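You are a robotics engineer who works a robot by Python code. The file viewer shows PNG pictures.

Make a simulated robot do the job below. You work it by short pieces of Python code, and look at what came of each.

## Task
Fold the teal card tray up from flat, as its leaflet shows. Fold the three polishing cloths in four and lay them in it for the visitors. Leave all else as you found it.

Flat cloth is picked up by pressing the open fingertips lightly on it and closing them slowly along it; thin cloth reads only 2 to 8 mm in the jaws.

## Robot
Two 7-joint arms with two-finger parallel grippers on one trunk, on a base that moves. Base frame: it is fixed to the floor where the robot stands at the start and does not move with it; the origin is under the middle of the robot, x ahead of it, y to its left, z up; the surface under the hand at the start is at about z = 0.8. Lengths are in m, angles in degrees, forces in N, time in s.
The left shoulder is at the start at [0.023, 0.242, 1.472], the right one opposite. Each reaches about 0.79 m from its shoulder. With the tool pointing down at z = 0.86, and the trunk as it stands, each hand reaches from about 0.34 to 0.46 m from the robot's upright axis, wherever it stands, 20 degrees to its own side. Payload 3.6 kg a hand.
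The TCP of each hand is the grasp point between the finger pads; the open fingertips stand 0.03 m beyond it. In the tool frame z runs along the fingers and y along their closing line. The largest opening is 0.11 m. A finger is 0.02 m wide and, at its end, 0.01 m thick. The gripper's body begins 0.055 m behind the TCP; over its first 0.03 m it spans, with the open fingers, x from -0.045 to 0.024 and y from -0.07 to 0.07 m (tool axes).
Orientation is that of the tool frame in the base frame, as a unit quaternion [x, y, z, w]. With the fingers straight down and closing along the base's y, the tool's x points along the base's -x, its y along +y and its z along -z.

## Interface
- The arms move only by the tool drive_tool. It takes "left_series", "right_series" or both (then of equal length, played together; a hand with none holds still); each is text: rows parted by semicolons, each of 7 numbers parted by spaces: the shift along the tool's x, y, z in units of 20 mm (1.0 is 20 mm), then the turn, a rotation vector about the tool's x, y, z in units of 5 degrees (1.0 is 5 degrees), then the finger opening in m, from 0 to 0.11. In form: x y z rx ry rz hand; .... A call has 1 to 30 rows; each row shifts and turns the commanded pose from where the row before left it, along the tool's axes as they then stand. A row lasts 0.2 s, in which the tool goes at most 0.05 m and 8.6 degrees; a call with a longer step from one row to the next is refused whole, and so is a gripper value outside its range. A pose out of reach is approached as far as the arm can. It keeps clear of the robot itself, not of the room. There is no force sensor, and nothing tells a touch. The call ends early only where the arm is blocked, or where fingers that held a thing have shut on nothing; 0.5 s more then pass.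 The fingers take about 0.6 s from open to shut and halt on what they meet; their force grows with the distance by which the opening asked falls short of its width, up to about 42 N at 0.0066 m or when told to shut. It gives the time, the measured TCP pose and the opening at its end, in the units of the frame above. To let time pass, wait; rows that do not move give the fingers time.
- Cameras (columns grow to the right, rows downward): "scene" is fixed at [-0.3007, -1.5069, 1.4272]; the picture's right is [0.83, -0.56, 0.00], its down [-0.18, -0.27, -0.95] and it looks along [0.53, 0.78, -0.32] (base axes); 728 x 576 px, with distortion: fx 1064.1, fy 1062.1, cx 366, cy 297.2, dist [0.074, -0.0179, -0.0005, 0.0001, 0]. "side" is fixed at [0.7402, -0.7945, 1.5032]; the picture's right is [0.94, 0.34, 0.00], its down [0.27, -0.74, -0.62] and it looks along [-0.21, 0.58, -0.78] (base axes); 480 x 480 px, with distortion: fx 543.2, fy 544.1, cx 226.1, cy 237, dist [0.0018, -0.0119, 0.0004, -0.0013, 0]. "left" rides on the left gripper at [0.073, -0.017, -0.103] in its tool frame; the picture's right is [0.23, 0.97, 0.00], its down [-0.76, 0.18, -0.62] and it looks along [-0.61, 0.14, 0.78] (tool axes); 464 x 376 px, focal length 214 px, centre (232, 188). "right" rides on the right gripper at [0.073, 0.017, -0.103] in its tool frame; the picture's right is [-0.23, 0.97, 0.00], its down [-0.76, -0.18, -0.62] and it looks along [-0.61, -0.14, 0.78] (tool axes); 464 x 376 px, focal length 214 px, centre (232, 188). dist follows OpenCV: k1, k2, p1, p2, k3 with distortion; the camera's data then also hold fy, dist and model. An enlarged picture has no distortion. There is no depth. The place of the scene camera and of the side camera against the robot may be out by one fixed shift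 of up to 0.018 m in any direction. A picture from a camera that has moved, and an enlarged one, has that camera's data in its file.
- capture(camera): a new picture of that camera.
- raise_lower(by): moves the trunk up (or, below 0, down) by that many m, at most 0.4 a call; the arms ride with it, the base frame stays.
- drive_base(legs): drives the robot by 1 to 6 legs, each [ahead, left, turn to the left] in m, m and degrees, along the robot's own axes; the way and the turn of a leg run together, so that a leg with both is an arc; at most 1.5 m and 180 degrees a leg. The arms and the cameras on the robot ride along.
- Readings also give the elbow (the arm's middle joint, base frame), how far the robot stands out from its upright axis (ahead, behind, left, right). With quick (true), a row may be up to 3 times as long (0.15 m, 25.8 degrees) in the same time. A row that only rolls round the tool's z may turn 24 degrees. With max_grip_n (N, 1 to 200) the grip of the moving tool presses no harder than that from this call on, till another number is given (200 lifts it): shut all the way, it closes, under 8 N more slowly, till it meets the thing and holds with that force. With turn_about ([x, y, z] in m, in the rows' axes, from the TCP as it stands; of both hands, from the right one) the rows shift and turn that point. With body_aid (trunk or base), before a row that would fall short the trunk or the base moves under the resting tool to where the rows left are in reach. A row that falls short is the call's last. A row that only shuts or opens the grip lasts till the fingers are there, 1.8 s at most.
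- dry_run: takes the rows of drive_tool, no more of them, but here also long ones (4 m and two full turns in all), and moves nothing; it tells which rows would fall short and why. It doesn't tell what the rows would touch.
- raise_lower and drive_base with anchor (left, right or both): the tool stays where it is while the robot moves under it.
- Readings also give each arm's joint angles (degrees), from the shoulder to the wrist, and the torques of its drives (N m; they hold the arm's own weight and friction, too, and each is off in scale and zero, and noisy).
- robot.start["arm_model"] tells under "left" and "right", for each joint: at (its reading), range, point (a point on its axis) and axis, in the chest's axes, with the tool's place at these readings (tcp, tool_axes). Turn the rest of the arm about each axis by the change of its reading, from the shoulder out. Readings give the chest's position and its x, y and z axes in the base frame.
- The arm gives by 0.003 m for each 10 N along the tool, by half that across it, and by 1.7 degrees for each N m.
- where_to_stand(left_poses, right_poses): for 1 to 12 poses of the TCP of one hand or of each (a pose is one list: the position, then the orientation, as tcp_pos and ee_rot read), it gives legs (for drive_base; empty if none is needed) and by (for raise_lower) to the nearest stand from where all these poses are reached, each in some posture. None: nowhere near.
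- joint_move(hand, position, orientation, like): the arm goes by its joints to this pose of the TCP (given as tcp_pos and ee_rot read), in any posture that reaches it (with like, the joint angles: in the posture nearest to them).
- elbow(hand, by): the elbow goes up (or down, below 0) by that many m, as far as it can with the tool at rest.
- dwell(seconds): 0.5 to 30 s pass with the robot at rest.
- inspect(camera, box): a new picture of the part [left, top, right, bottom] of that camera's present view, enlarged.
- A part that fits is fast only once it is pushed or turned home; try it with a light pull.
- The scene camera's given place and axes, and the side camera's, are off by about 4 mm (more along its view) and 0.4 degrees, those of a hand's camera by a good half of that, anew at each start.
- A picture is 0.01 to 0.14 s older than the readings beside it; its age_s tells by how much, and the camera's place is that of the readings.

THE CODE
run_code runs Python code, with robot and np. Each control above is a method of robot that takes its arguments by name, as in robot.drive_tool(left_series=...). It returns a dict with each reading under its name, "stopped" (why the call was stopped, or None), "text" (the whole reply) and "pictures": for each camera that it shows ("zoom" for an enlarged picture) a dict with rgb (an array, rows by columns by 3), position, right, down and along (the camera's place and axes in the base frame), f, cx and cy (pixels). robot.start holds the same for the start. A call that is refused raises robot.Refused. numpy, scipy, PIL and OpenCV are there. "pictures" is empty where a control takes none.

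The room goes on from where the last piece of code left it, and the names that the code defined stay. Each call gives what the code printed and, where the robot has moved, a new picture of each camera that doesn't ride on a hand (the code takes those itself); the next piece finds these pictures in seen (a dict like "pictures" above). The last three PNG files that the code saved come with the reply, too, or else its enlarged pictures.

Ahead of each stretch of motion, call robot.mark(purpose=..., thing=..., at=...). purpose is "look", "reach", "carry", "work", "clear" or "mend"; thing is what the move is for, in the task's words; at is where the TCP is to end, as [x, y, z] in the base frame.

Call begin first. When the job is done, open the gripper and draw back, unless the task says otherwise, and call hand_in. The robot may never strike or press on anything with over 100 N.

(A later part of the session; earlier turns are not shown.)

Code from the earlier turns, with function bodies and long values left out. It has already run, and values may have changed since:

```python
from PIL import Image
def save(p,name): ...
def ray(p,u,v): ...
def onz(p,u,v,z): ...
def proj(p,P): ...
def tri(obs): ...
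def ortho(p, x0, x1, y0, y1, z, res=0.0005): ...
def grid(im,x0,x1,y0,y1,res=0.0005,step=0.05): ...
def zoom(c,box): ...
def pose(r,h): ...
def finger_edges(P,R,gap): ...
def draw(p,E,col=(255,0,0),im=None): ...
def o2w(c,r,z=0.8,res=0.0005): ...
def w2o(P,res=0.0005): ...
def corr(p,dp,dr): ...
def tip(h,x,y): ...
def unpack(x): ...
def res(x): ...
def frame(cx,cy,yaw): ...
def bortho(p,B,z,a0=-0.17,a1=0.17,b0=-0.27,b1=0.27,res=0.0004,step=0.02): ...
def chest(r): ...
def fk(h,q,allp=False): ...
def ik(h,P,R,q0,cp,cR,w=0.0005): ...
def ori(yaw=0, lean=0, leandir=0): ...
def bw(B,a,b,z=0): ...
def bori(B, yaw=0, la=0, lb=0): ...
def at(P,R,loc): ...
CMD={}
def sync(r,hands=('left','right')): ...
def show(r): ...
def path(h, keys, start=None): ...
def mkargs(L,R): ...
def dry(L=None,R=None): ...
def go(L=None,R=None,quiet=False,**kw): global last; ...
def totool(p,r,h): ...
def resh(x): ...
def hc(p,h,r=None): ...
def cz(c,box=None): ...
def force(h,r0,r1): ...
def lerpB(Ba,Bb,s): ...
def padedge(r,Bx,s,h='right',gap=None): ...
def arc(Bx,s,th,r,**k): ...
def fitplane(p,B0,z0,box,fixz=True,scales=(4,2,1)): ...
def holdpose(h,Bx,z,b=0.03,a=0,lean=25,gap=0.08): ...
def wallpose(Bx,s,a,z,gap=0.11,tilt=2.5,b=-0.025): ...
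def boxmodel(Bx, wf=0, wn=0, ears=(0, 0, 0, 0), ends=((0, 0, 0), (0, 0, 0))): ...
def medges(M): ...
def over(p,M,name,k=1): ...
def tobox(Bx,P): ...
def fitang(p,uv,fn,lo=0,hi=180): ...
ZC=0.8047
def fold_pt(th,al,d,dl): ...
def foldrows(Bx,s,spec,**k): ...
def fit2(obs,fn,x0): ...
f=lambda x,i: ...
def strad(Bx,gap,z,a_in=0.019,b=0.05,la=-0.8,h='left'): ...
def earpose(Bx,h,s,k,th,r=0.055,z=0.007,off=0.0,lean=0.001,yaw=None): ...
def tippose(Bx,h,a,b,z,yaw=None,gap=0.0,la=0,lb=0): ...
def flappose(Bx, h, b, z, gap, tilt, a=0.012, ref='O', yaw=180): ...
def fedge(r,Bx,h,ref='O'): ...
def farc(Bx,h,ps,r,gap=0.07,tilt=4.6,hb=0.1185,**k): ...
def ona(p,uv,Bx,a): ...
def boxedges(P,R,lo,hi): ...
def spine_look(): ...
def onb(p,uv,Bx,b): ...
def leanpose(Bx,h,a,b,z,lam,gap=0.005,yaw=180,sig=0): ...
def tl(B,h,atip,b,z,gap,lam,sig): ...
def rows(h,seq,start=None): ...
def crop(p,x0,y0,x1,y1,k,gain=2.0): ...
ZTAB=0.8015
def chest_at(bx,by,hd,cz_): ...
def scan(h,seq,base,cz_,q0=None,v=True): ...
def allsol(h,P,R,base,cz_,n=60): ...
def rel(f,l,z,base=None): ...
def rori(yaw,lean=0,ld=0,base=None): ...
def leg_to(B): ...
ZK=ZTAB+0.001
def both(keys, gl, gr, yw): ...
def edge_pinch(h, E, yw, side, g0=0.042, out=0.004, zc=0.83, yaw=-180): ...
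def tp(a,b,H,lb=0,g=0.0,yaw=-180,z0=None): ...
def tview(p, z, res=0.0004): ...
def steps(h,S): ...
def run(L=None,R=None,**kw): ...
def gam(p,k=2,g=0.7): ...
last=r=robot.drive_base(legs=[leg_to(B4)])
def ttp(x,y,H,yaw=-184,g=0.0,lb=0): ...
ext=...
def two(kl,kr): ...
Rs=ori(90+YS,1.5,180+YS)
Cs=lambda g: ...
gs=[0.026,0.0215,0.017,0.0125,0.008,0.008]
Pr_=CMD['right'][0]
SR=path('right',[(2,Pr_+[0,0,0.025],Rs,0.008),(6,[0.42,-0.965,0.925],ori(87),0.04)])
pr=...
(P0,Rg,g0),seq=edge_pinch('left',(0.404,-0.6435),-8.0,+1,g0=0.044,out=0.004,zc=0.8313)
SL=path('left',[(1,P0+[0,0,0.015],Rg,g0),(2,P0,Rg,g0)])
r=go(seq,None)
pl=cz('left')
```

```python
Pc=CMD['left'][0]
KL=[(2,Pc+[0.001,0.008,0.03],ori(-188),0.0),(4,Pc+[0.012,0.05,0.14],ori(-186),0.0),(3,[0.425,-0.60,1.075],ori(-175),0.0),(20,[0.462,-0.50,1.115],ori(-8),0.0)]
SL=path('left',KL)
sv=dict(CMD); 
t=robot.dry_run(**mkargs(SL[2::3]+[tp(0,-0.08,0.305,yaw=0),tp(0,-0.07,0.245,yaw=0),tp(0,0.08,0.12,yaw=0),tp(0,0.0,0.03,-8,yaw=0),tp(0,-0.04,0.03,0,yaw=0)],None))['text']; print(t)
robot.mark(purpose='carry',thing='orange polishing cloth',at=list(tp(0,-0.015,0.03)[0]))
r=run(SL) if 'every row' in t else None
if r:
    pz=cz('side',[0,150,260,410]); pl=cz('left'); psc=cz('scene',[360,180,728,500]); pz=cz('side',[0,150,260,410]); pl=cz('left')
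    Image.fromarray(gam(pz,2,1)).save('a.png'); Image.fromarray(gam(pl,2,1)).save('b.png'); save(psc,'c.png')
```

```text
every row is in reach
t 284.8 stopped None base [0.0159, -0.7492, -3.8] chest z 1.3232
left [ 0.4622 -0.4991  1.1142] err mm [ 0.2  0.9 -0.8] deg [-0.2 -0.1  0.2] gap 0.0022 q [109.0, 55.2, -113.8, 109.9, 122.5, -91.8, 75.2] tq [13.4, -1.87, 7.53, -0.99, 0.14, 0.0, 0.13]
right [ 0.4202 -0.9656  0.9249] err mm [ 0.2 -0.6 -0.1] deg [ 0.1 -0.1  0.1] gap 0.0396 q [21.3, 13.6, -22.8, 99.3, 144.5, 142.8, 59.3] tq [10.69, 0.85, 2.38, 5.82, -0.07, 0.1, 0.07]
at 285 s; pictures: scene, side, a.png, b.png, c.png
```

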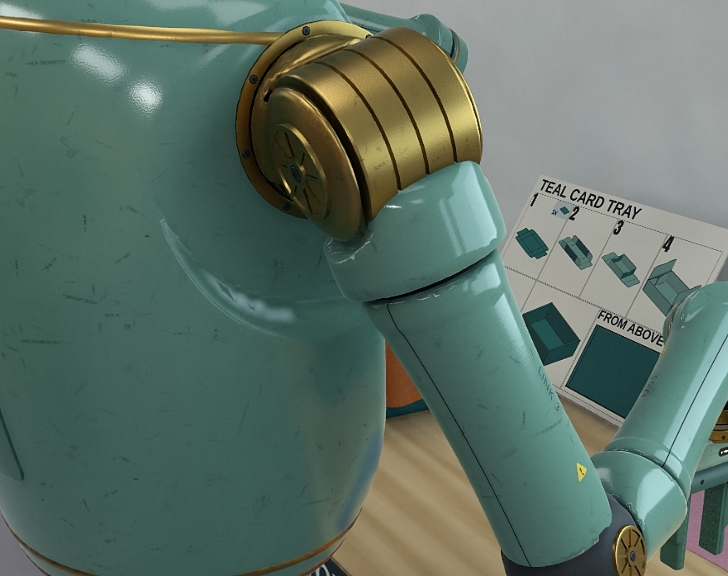

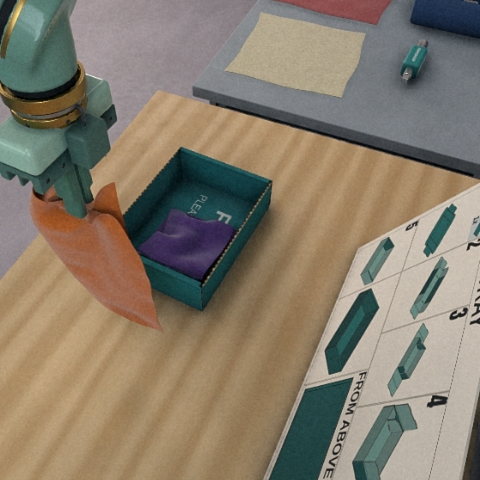

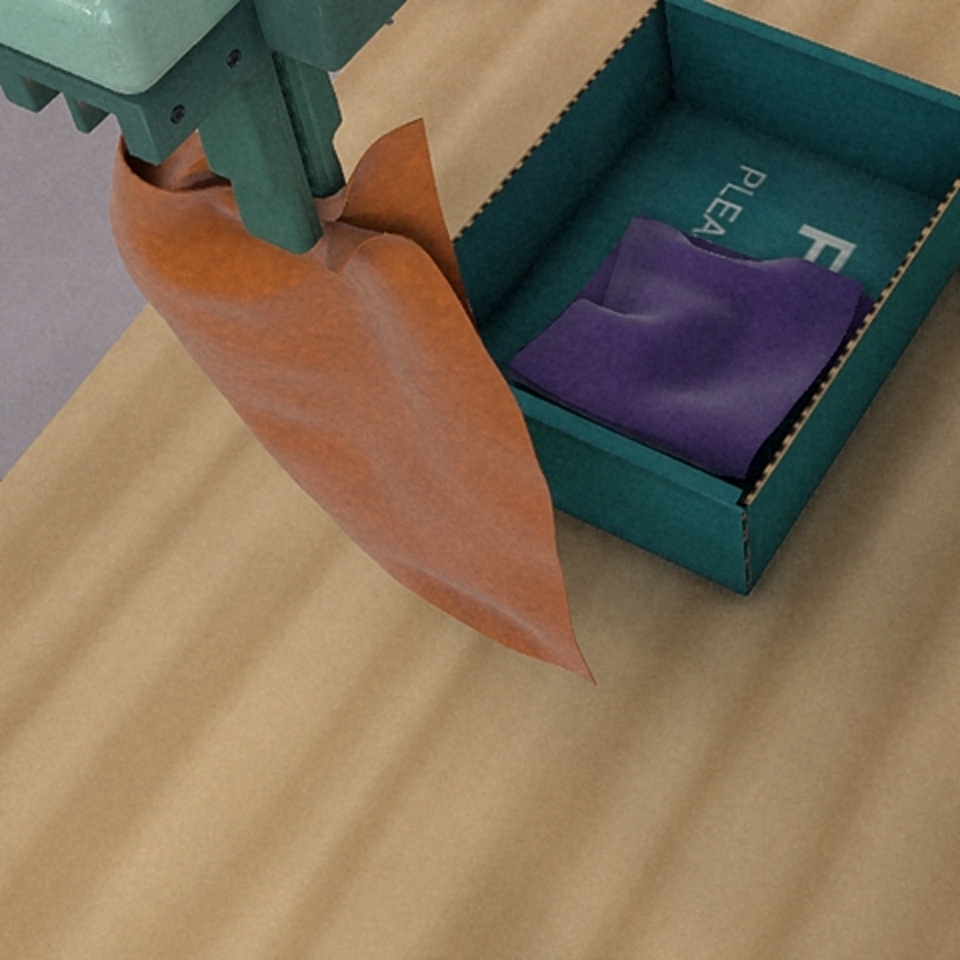

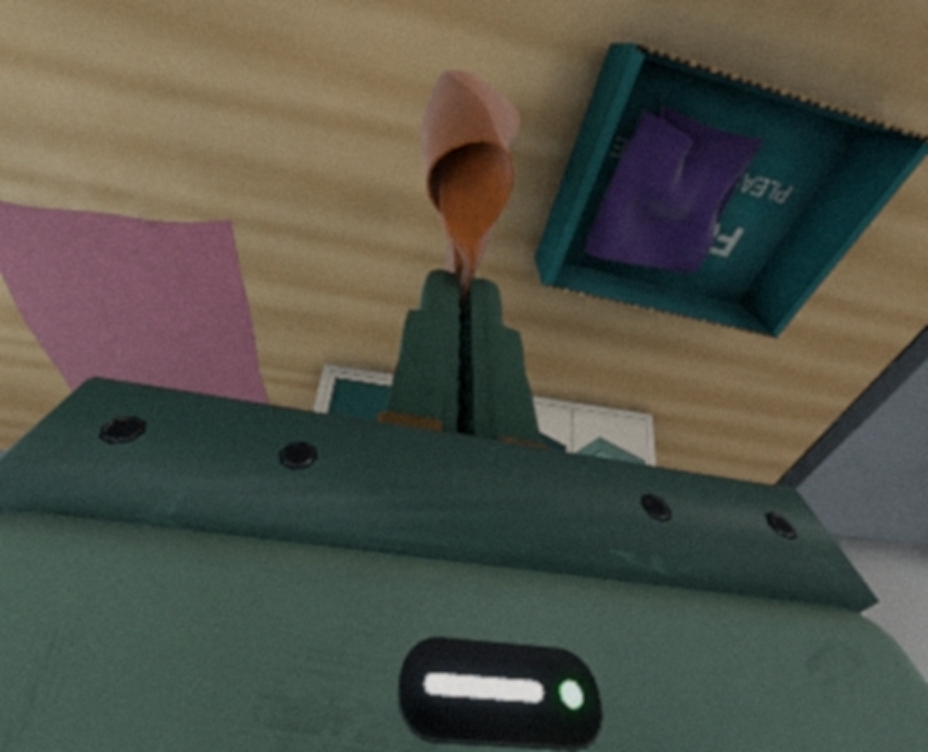

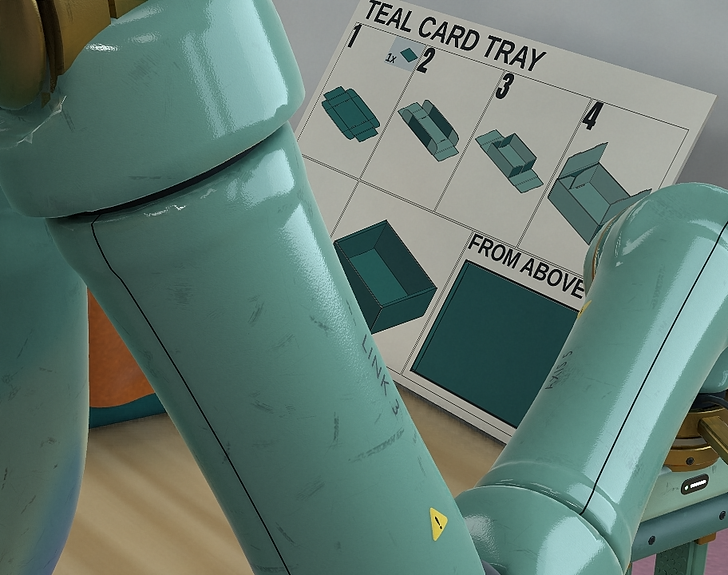

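```python
pz=cz('side',[0,150,260,410]); pl=cz('left'); plz=cz('left',[180,20,290,140]); psc=cz('scene',[380,330,450,420])
Image.fromarray(gam(plz,2,0.75)).save('b.png'); Image.fromarray(gam(psc,1.3,0.8)).save('c.png')
P,R=pose(last,'left'); T=P+R.apply([0,0,0.03]); print(T)
for uv in ((192,285),(297,342),(262,332)):
    o,d=ray(pz,*uv)
    print(uv,[ (o+d*(z-o[2])/d[2]).round(3) for z in (0.86,0.875,0.89)])
for uv in ((227,35),(260,55)):
    o,d=ray(pl,*uv)
    print(uv,[ (o+d*(z-o[2])/d[2]).round(3) for z in (0.875,0.95,1.0,1.05)])
ps=cz('scene')
for uv in ((386,407),(421,399)):
    o,d=ray(ps,*uv); print(uv,[(o+d*(y-o[1])/d[1]).round(3) for y in (-0.52,-0.50,-0.48)])
Image.fromarray(gam(cz('side',[20,170,180,340]),2,0.8)).save('a.png')
```

```text
[ 0.4623 -0.4992  1.0842]
(192, 285) [array([ 0.44 , -0.487,  0.86 ]), array([ 0.447, -0.494,  0.875]), array([ 0.454, -0.501,  0.89 ])]
(297, 342) [array([ 0.534, -0.503,  0.86 ]), array([ 0.539, -0.51 ,  0.875]), array([ 0.544, -0.517,  0.89 ])]
(262, 332) [array([ 0.507, -0.505,  0.86 ]), array([ 0.512, -0.511,  0.875]), array([ 0.518, -0.518,  0.89 ])]
(227, 35) [array([ 0.41 , -0.508,  0.875]), array([ 0.405, -0.507,  0.95 ]), array([ 0.403, -0.506,  1.   ]), array([ 0.4  , -0.506,  1.05 ])]
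(260, 55) [array([ 0.428, -0.462,  0.875]), array([ 0.42 , -0.471,  0.95 ]), array([ 0.414, -0.477,  1.   ]), array([ 0.409, -0.483,  1.05 ])]
(386, 407) [array([ 0.396, -0.52 ,  0.881]), array([ 0.41, -0.5 ,  0.87]), array([ 0.425, -0.48 ,  0.859])]
(421, 399) [array([ 0.451, -0.52 ,  0.879]), array([ 0.466, -0.5  ,  0.867]), array([ 0.481, -0.48 ,  0.856])]
at 286 s; pictures: b.png, c.png, a.png
```

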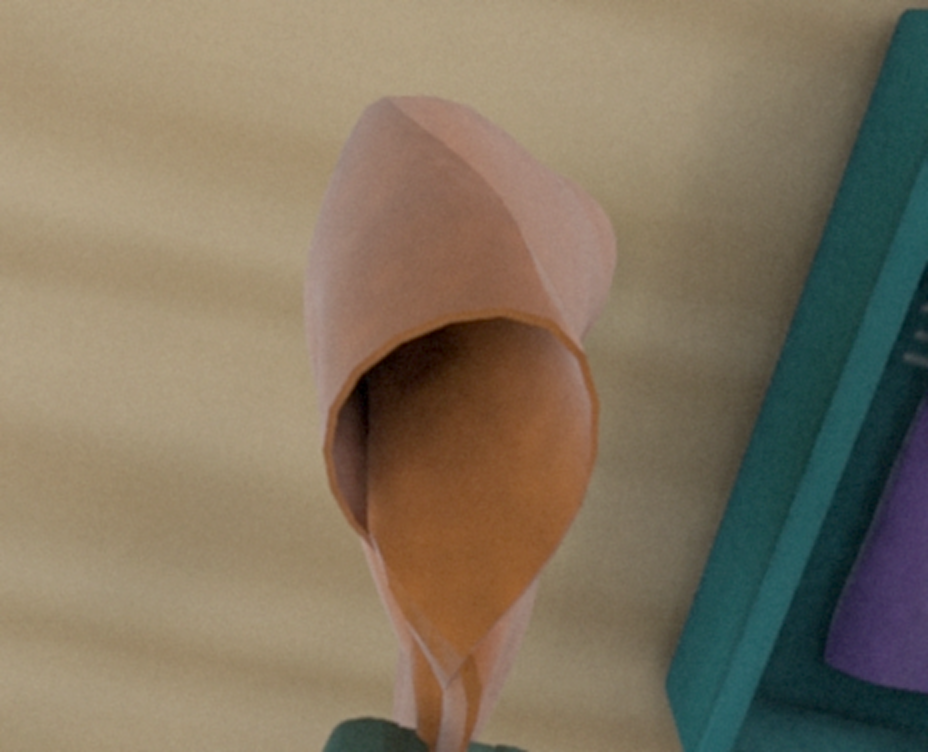

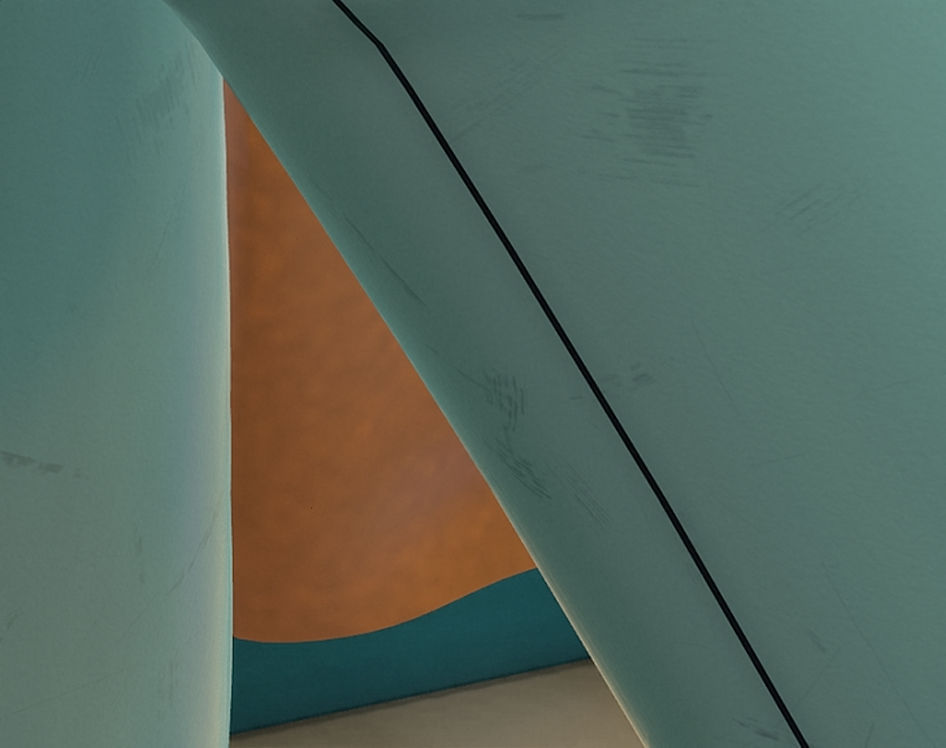

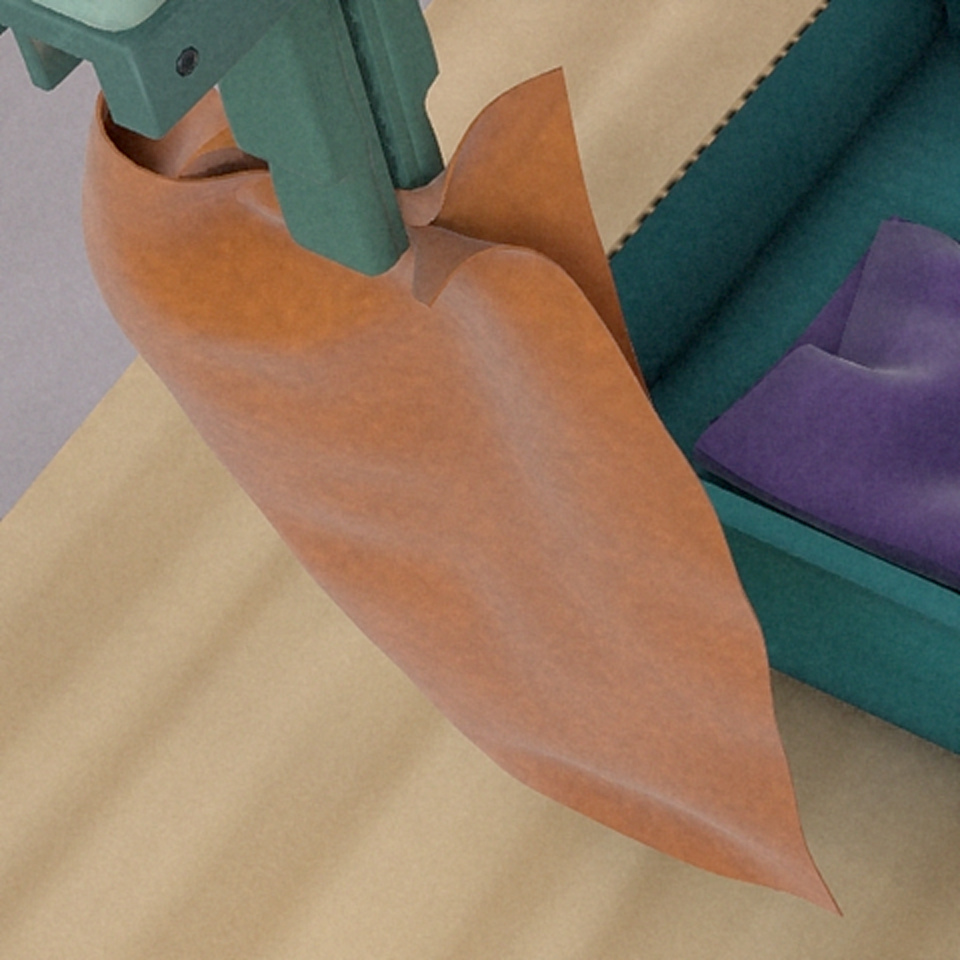

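```python
a0=-0.012
KC=[(3,*tp(a0,-0.15,0.308,yaw=0)),(3,*tp(a0,-0.088,0.30,yaw=0)),(3,*tp(a0,-0.08,0.252,yaw=0))]
KZ1=[(1,*tp(a0,-0.069,0.236,yaw=0)),(2,*tp(a0+0.002,-0.036,0.218,yaw=0)),(2,*tp(a0+0.005,0.003,0.188,yaw=0)),(2,*tp(a0+0.007,0.044,0.15,yaw=0)),(3,*tp(a0+0.008,0.08,0.113,yaw=0))]
SL=path('left',KC+KZ1)
r=run(SL)
if r:
    pl=cz('left'); pz=cz('side',[80,130,290,340]); Image.fromarray(gam(pz,2,0.8)).save('c.png'); Image.fromarray(gam(pl,2,0.8)).save('b.png')
    Image.fromarray(np.hstack([tview(pl,ZC+0.014),tview(pz,ZC+0.014)])).save('a.png')
```

```text
t 289.7 stopped None base [0.0159, -0.7492, -3.8] chest z 1.3206
left [ 0.494  -0.2097  0.9466] err mm [-0.7  0.5 -1.1] deg [-0.2  0.1 -0. ] gap 0.0022 q [81.9, 63.5, -112.5, 58.9, 123.2, -70.4, 7.6] tq [12.69, 2.87, 5.46, -1.35, 0.02, -0.01, 0.16]
right [ 0.4203 -0.9654  0.925 ] err mm [ 0.3 -0.4 -0. ] deg [ 0.1 -0.1  0.1] gap 0.0396 q [21.7, 14.0, -23.1, 99.8, 144.4, 143.7, 59.2] tq [10.87, 0.52, 2.6, 5.41, -0.08, 0.07, 0.09]
at 290 s; pictures: scene, side, c.png, b.png, a.png
```

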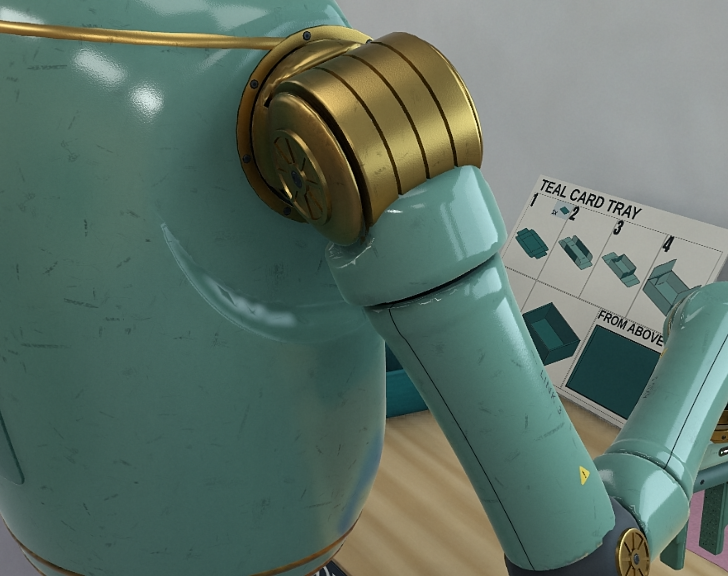

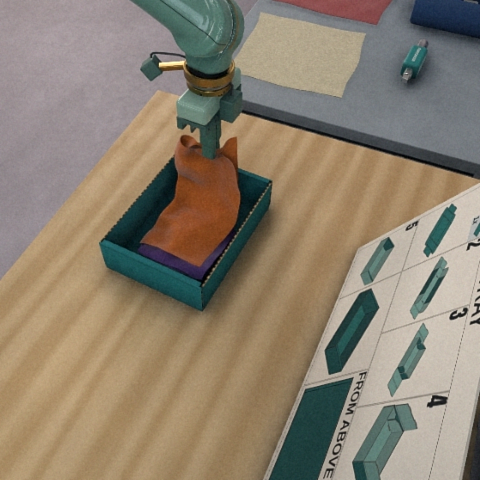

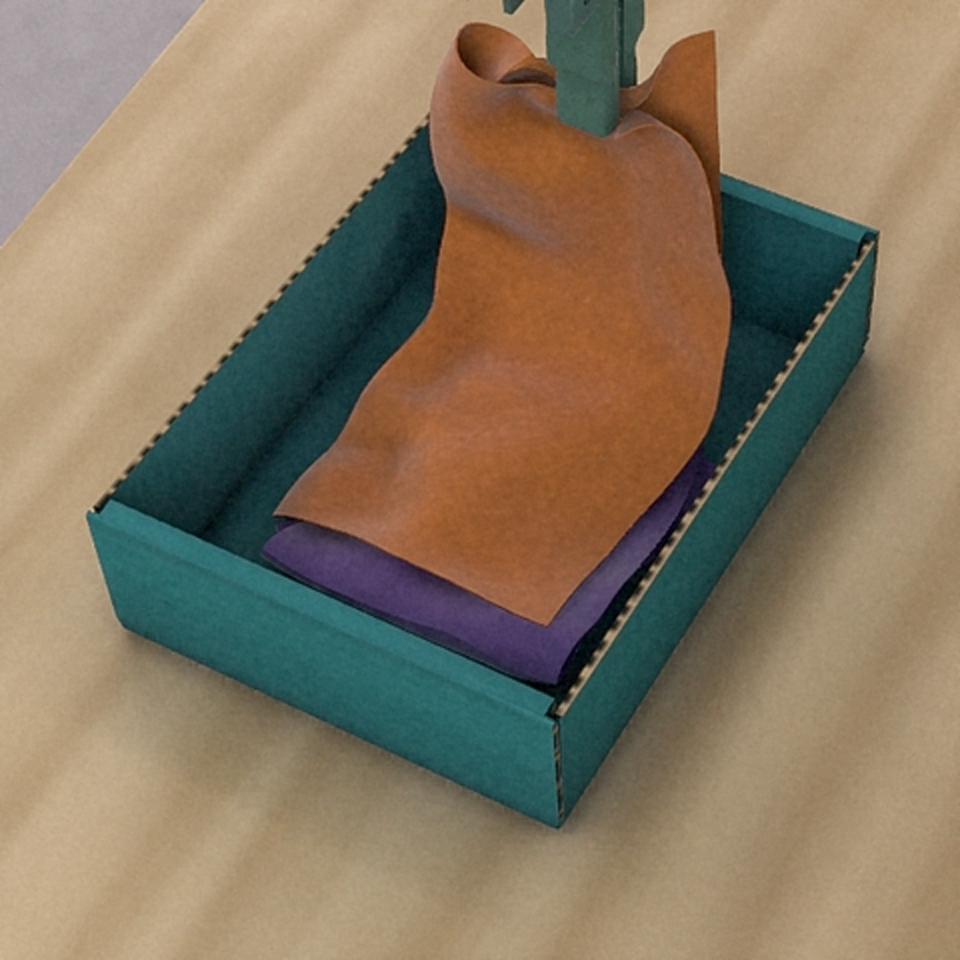

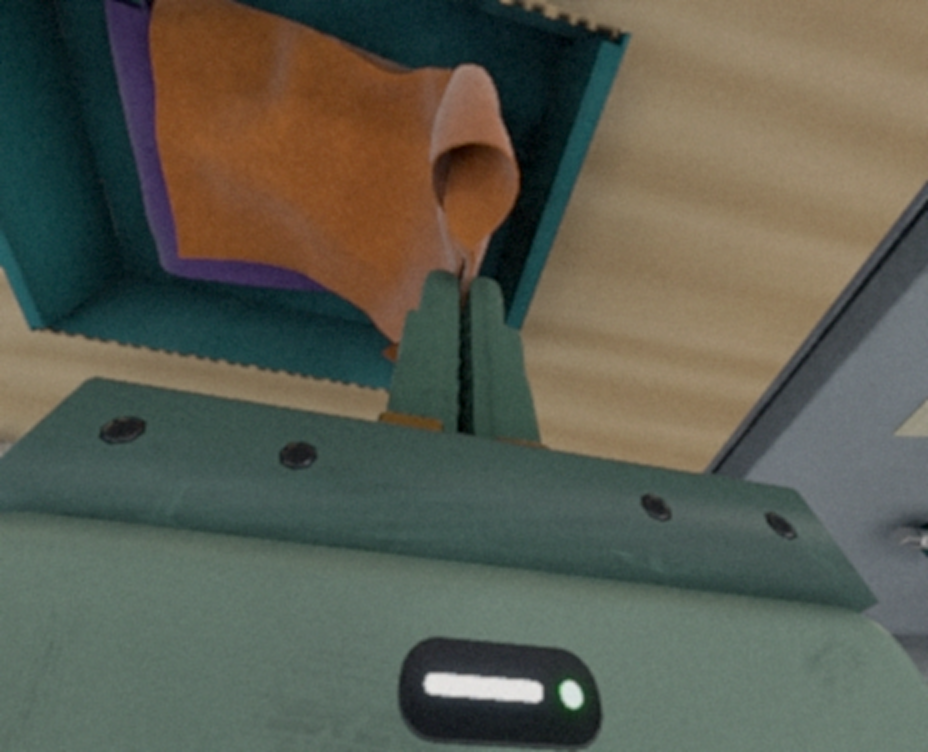

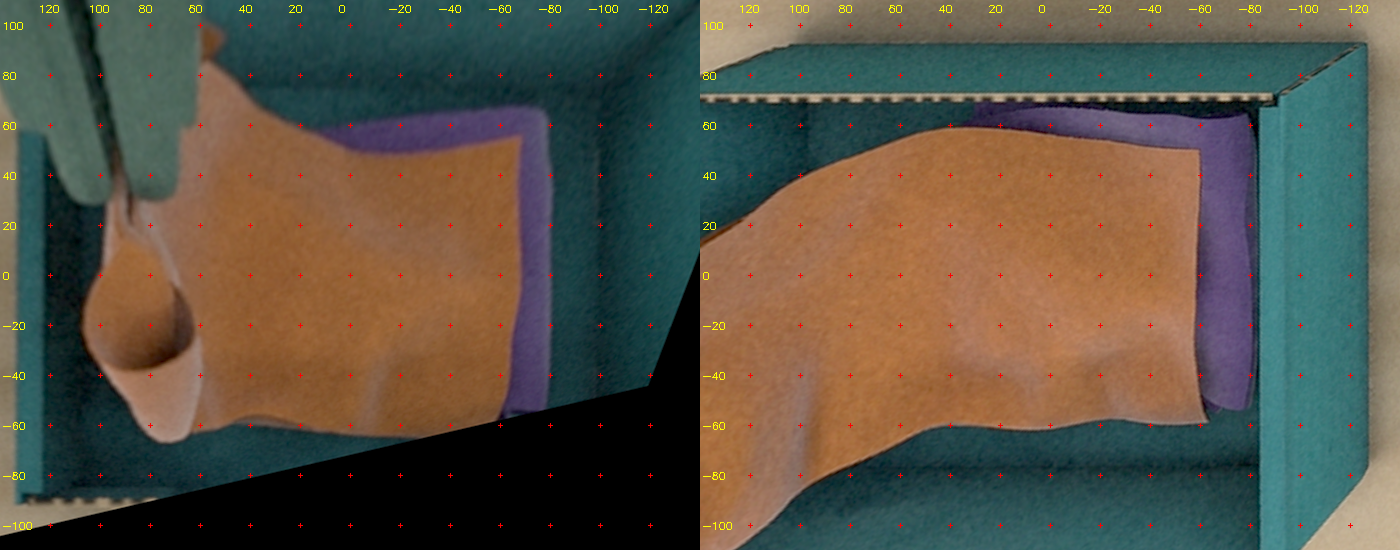

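```python
print(CMD)
p=cz('side',[80,130,290,340]); save(p,'a.png')
p2=cz('left'); save(p2,'b.png')
```

```text
{'left': (array([ 0.4947, -0.2102,  0.9477]), Rotation.from_matrix(array([[-0.9903,  0.1392,  0.    ],
                            [ 0.1392,  0.9903,  0.    ],
                            [ 0.    ,  0.    , -1.    ]])), np.float64(0.0)), 'right': (array([ 0.42 , -0.965,  0.925]), Rotation.from_matrix(array([[-0.0523, -0.9986, -0.    ],
                            [-0.9986,  0.0523,  0.    ],
                            [-0.    ,  0.    , -1.    ]])), np.float64(0.04))}
at 290 s; pictures: a.png, b.png
```

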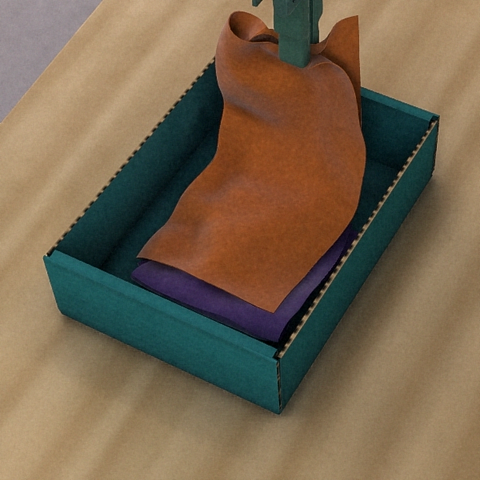

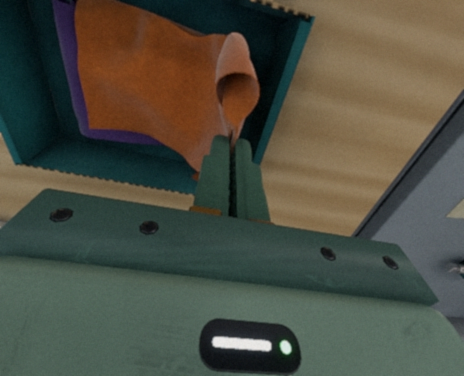

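```python
robot.mark(purpose='work',thing='orange polishing cloth: second fold in the tray',at=list(tp(-0.004,-0.030,0.026,-6,0,0)[0]))
L=path('left',[(3,*tp(-0.004,0.058,0.098,0,0,0)),(3,*tp(-0.004,0.024,0.068,-2,0,0)),(3,*tp(-0.004,-0.010,0.042,-5,0,0)),(3,*tp(-0.004,-0.027,0.029,-6,0,0))])
r=run(L)
p=cz('side',[80,130,290,340]); save(p,'a.png')
p2=cz('left'); save(p2,'b.png')
Image.fromarray(tview(p,ZC+0.022)).save('c.png')
```

```text
t 292.8 stopped None base [0.0159, -0.7492, -3.8] chest z 1.3209
left [ 0.4783 -0.3194  0.8628] err mm [-1.  -0.1 -0.7] deg [-0.2  0.2 -0.1] gap 0.0022 q [79.2, 54.2, -123.6, 73.6, 101.8, -54.3, 35.0] tq [13.5, 2.85, 5.24, -0.88, 0.01, -0.08, 0.06]
right [ 0.4202 -0.9657  0.9251] err mm [ 0.2 -0.7  0.1] deg [ 0.1 -0.1  0.1] gap 0.0396 q [21.6, 14.0, -23.1, 99.7, 144.4, 143.6, 59.2] tq [10.47, -0.16, 2.58, 5.51, -0.08, 0.07, 0.06]
at 293 s; pictures: scene, side, a.png, b.png, c.png
```

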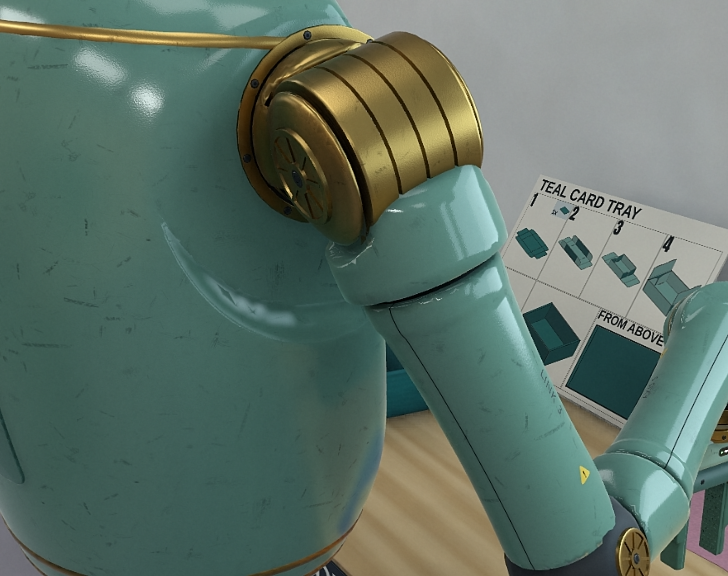

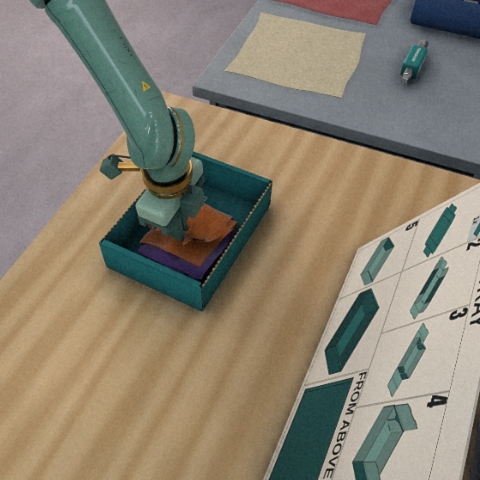

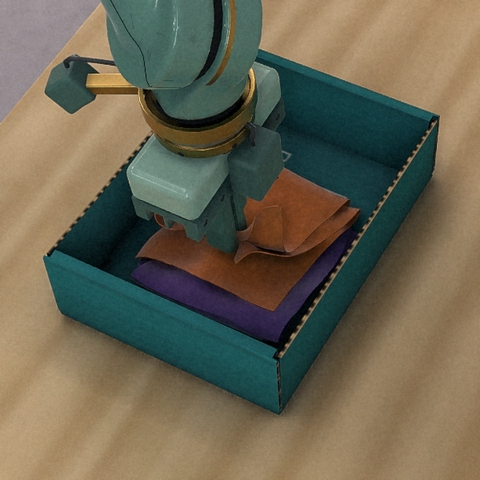

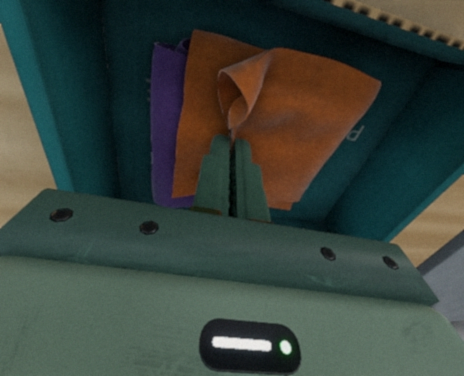

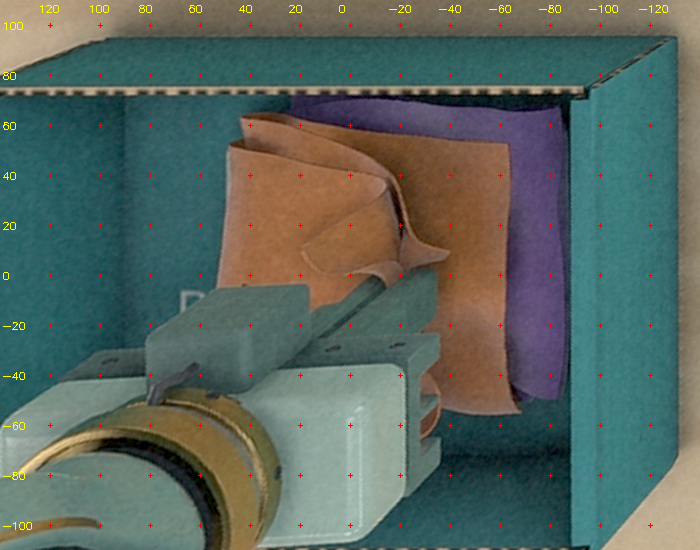

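```python
p=cz('side',[150,180,250,280]); Image.fromarray(gam(p,1,0.7) if isinstance(gam(p,1,0.7),np.ndarray) else np.array(gam(p,1,0.7))).save('a.png')
p2=cz('left',[170,20,330,180]); save(p2,'b.png')
for lb in (-15,-20,-25,-30):
    L=path('left',[(5,*tp(-0.004,-0.032,0.034,lb,0,0))])
    print(lb,robot.dry_run(**mkargs(L,None))['text'][:150])
```

```text
-15 every row is in reach
-20 every row is in reach
-25 every row is in reach
-30 every row is in reach
at 293 s; pictures: scene, side, a.png, b.png
```

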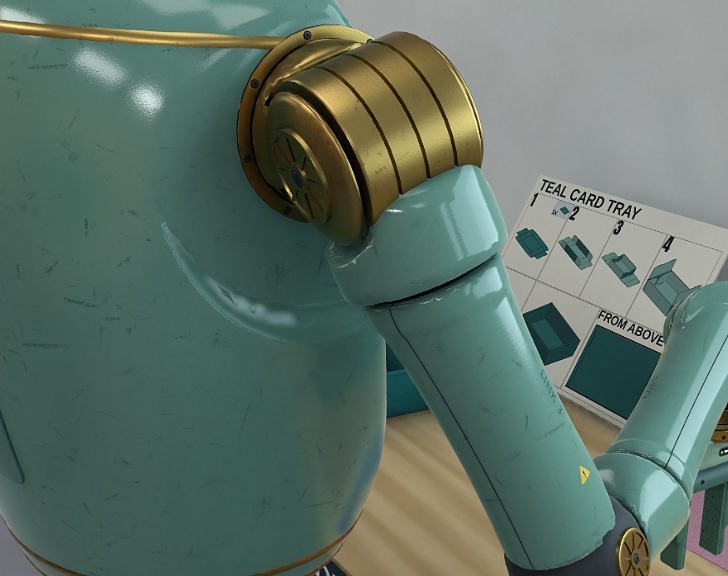

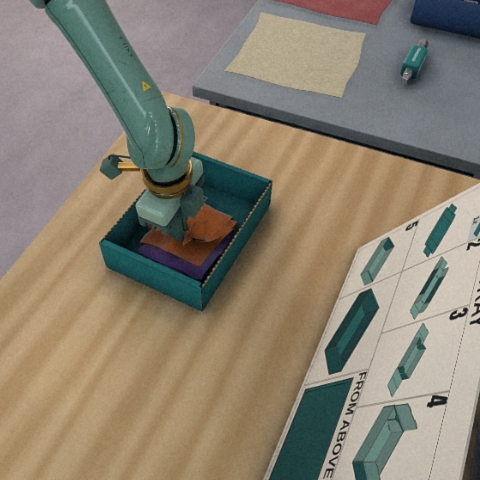

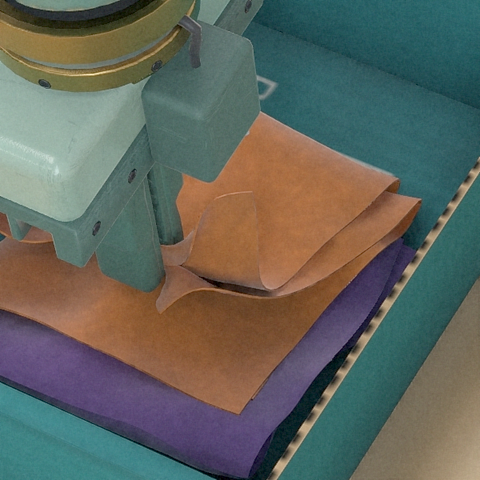

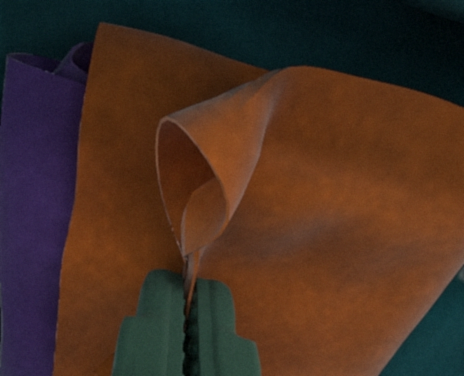

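```python
robot.mark(purpose='work',thing='orange polishing cloth: tip the held end down onto the lower half',at=list(tp(-0.004,-0.031,0.030,-22,0,0)[0]))
L=path('left',[(3,*tp(-0.004,-0.031,0.030,-22,0,0))])
r=run(L)
p=cz('side',[110,150,270,310]); save(p,'a.png')
p2=cz('left'); save(p2,'b.png')
Image.fromarray(tview(p,ZC+0.025)).save('c.png')
```

```text
t 293.9 stopped None base [0.0159, -0.7492, -3.8] chest z 1.3219
left [ 0.4775 -0.3314  0.8617] err mm [-0.2 -0.1 -0.8] deg [-0.2  0.   0.1] gap 0.0022 q [76.8, 49.8, -121.9, 79.1, 82.3, -68.0, 62.5] tq [13.11, 2.39, 5.24, -0.71, -0.11, -0.26, 0.04]
right [ 0.4201 -0.9656  0.925 ] err mm [ 0.1 -0.6 -0. ] deg [ 0.1 -0.1  0.1] gap 0.0396 q [21.5, 13.8, -23.0, 99.5, 144.4, 143.2, 59.2] tq [10.76, 0.88, 2.61, 5.77, -0.04, 0.01, 0.08]
at 294 s; pictures: scene, side, a.png, b.png, c.png
```

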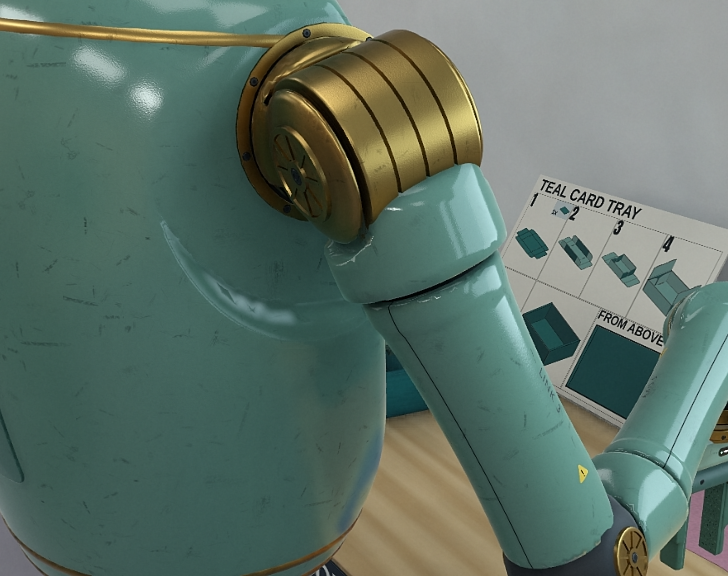

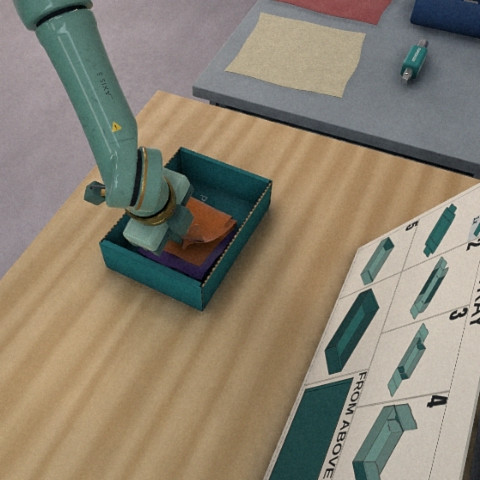

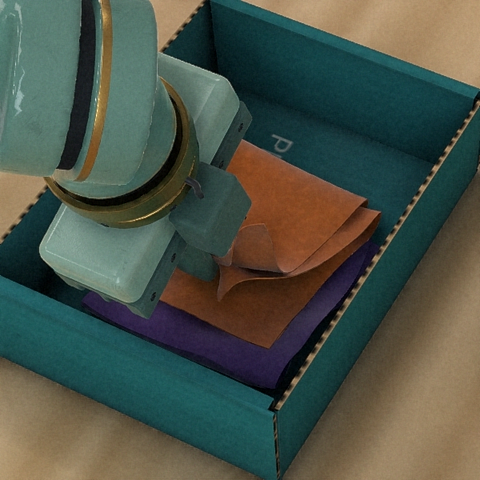

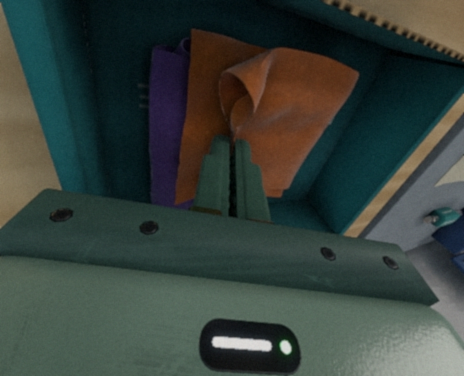

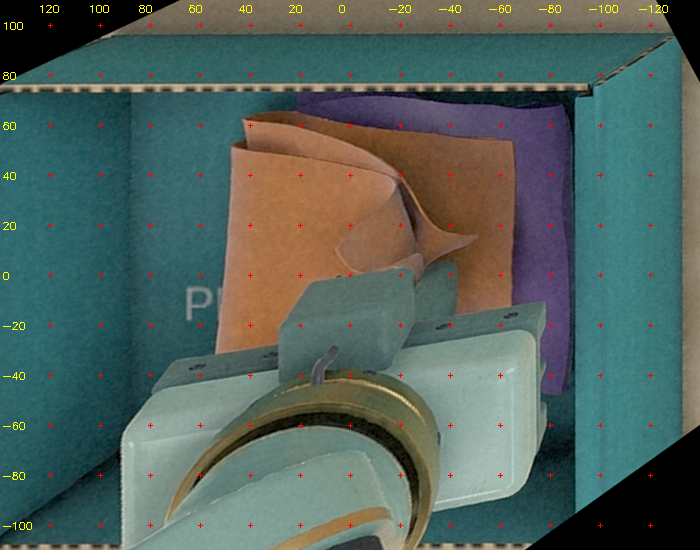

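```python
robot.mark(purpose='clear',thing='orange polishing cloth',at=list(tp(-0.004,-0.055,0.125,0,0,0)[0]))
L=path('left',[(3,*tp(-0.004,-0.043,0.036,-19,0.024,0)),(3,*tp(-0.001,-0.066,0.043,-12,0.028,0)),(2,*tp(0.0,-0.070,0.075,-6,0.028,0)),(2,*tp(-0.004,-0.066,0.125,0,0.028,0))])
r=run(L)
p=cz('side',[110,150,270,310]); save(p,'a.png')
p2=cz('left'); save(p2,'b.png')
Image.fromarray(tview(p,ZC+0.025)).save('c.png')
```

```text
t 296.5 stopped None base [0.0159, -0.7492, -3.8] chest z 1.3218
left [ 0.474  -0.3546  0.9594] err mm [-0.4  0.2 -0.3] deg [ 0.2 -0.  -0.1] gap 0.0283 q [85.7, 64.5, -112.1, 90.2, 106.1, -72.2, 42.7] tq [11.62, 0.86, 6.83, -0.42, 0.11, -0.17, 0.12]
right [ 0.4203 -0.9656  0.9248] err mm [ 0.3 -0.6 -0.2] deg [ 0.1 -0.1  0.1] gap 0.0396 q [21.5, 13.8, -23.0, 99.5, 144.4, 143.2, 59.2] tq [10.71, 0.79, 2.33, 5.94, -0.1, 0.14, 0.08]
at 296 s; pictures: scene, side, a.png, b.png, c.png
```

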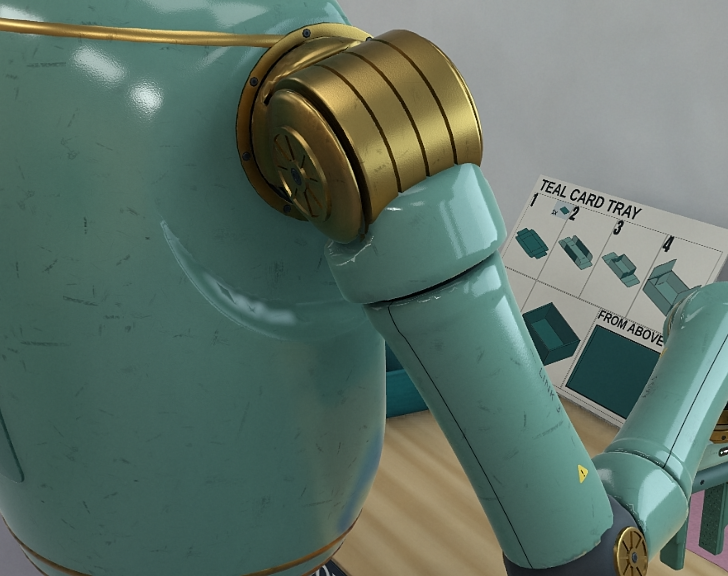

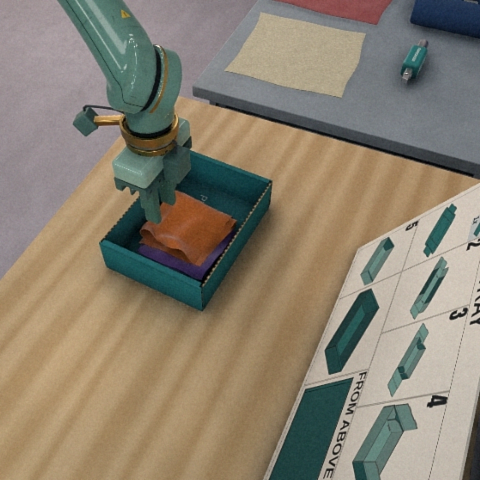

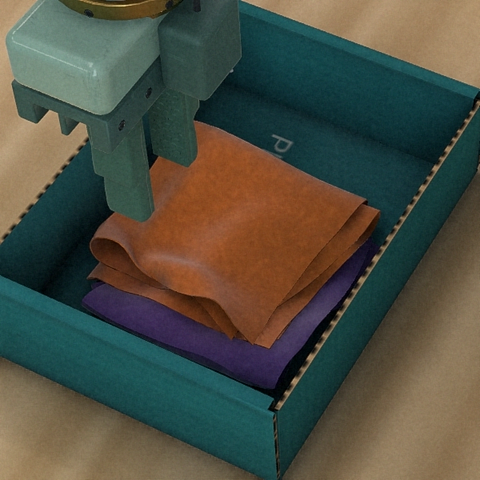

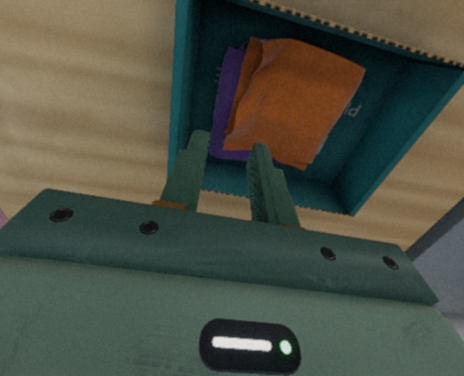

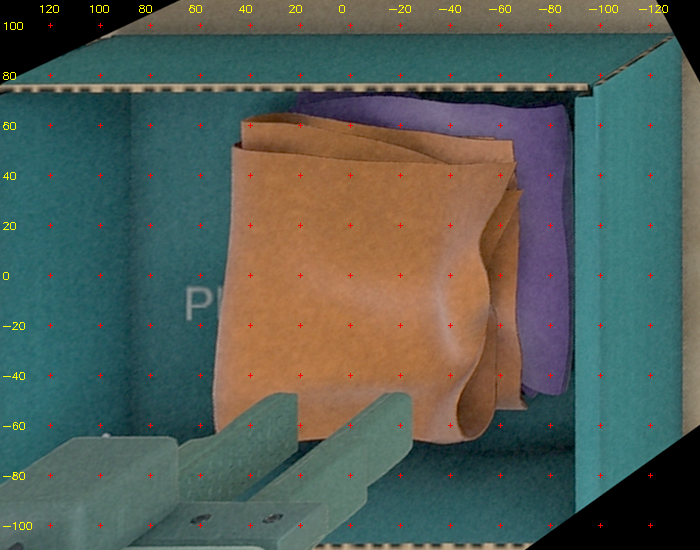

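```python
for k in ('K1','K2','K3','YW','gl','gr','PADV'):
    print(k, globals().get(k))
p=cz('right'); save(p,'a.png')
p2=cz('scene'); 
```

```text
K1 [(2, -0.002, 0.03, 0, 0), (3, -0.012, 0.1, 0, 0), (2, -0.018, 0.123, 0, 0)]
K2 [(4, 0.0, 0.12, 0, 0), (1, 0.008, 0.108, 0, 0), (2, 0.04, 0.095, 2, 0), (2, 0.077, 0.07, 5, 0), (2, 0.112, 0.039, 8, 0), (2, 0.135, 0.013, 11, 0), (1, 0.141, 0.007, 11, 0)]
K3 [(1, 0.145, 0.009, 9, 0.014), (1, 0.154, 0.011, 6, 0.028), (1, 0.163, 0.022, 2, 0.04), (1, 0.158, 0.05, 0, 0.042)]
YW 0.0
gl [ 0.405  -0.672   0.8315]
gr [ 0.3857 -0.8376  0.833 ]
PADV 0.0012
at 296 s; pictures: a.png
```

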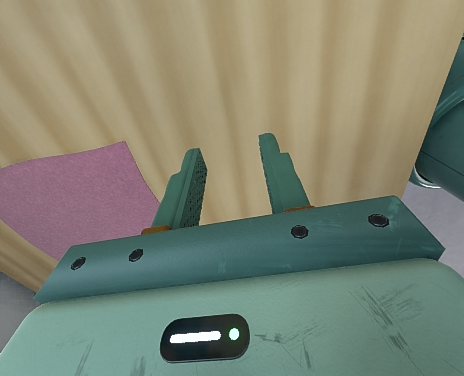

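```python
def dp(h,x,y,H,ln,g=0.0,yw=-1.0,ld=None):
    # pose whose lowest fingertip edge is at (x,y,ZTAB+H); hand leans toward the robot
    R=ori((-90 if h=='left' else 90)+yw,ln,180+yw if ld is None else ld)
    ys=R.apply([0,1,0]); s=-1 if ys[0]>0 else 1
    return at(np.array([x,y,ZTAB+H]),R,[0,s*(0.01+g/2),0.03]),R,g
for lnl in (22,26,30):
    L=path('left',[(4,np.array([0.49,-0.49,0.955]),ori(-35,7,180),0.015),(7,*dp('left',0.565,-0.745,0.06,lnl-2)),(3,*dp('left',0.572,-0.753,0.0,lnl)),(10,*dp('left',0.372,-0.703,0.0,lnl))])
    print(lnl,steps('left',L),robot.dry_run(**mkargs(L,None))['text'][:300])
for lnr in (18,22,26):
    R_=path('right',[(4,*dp('right',0.50,-0.95,0.085,lnr-12)),(7,*dp('right',0.565,-0.935,0.06,lnr-2)),(3,*dp('right',0.572,-0.93,0.0,lnr)),(10,*dp('right',0.372,-0.88,0.0,0))])
    print(lnr,steps('right',R_),robot.dry_run(**mkargs(None,R_))['text'][:300])
```

```text
22 (np.float64(0.0494), np.float64(8.2)) every row is in reach
26 (np.float64(0.0493), np.float64(8.3)) every row is in reach
30 (np.float64(0.0492), np.float64(8.5)) every row is in reach
18 (np.float64(0.0346), np.float64(1.8)) every row is in reach
22 (np.float64(0.0342), np.float64(2.5)) every row is in reach
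26 (np.float64(0.0339), np.float64(3.5)) every row is in reach
at 296 s; pictures: scene, side
```

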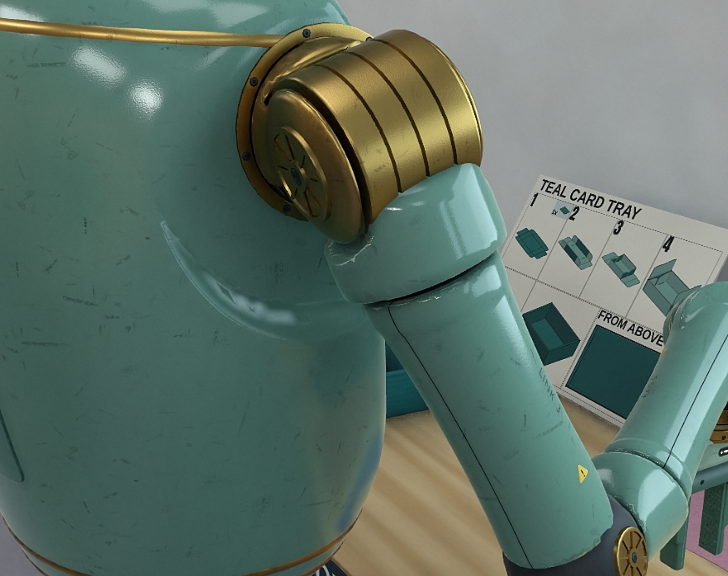

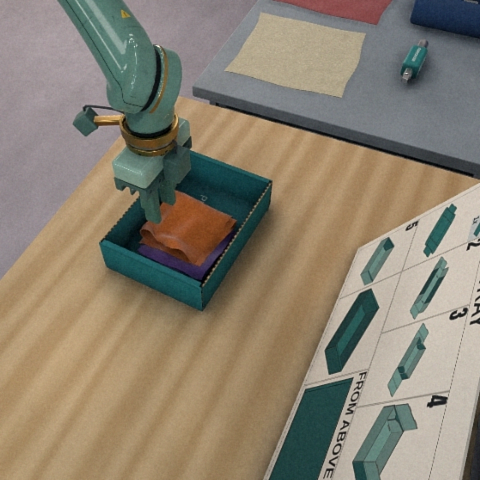

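```python
robot.mark(purpose='reach',thing='pink polishing cloth: near edge, to draw it closer',at=list(dp('left',0.572,-0.753,0.0,22)[0]))
L=path('left',[(4,np.array([0.49,-0.49,0.955]),ori(-35,7,180),0.015),(8,*dp('left',0.562,-0.745,0.055,20))])
R_=path('right',[(5,*dp('right',0.47,-0.957,0.088,5,0.02)),(7,*dp('right',0.562,-0.935,0.055,17))])
r=run(L,R_)
pl=cz('left'); pr=cz('right'); save(pl,'a.png'); save(pr,'b.png')
A=(0.48,0.84,-1.02,-0.66)
il=grid(ortho(pl,*A,ZK,0.0008),*A,0.0008); ir=grid(ortho(pr,*A,ZK,0.0008),*A,0.0008)
Image.fromarray(np.hstack([il,ir])).save('c.png')
```

```text
t 299.8 stopped None base [0.0159, -0.7492, -3.8] chest z 1.3222
left [ 0.5611 -0.7443  0.8885] err mm [-0.   0.7  0.4] deg [-0.2  0.1  0.1] gap 0.0 q [74.0, 4.9, -111.2, 60.5, 78.3, -63.2, 2.5] tq [17.01, -0.97, 5.89, 0.25, -0.26, -0.04, 0.11]
right [ 0.5632 -0.9357  0.8881] err mm [ 0.4 -0.7 -0. ] deg [-0.   0.2 -0.1] gap 0.0 q [32.7, -6.3, -7.7, 66.3, 147.3, 95.8, 68.1] tq [13.66, -2.05, -0.21, 6.66, -0.15, -0.12, 0.06]
at 300 s; pictures: scene, side, a.png, b.png, c.png
```

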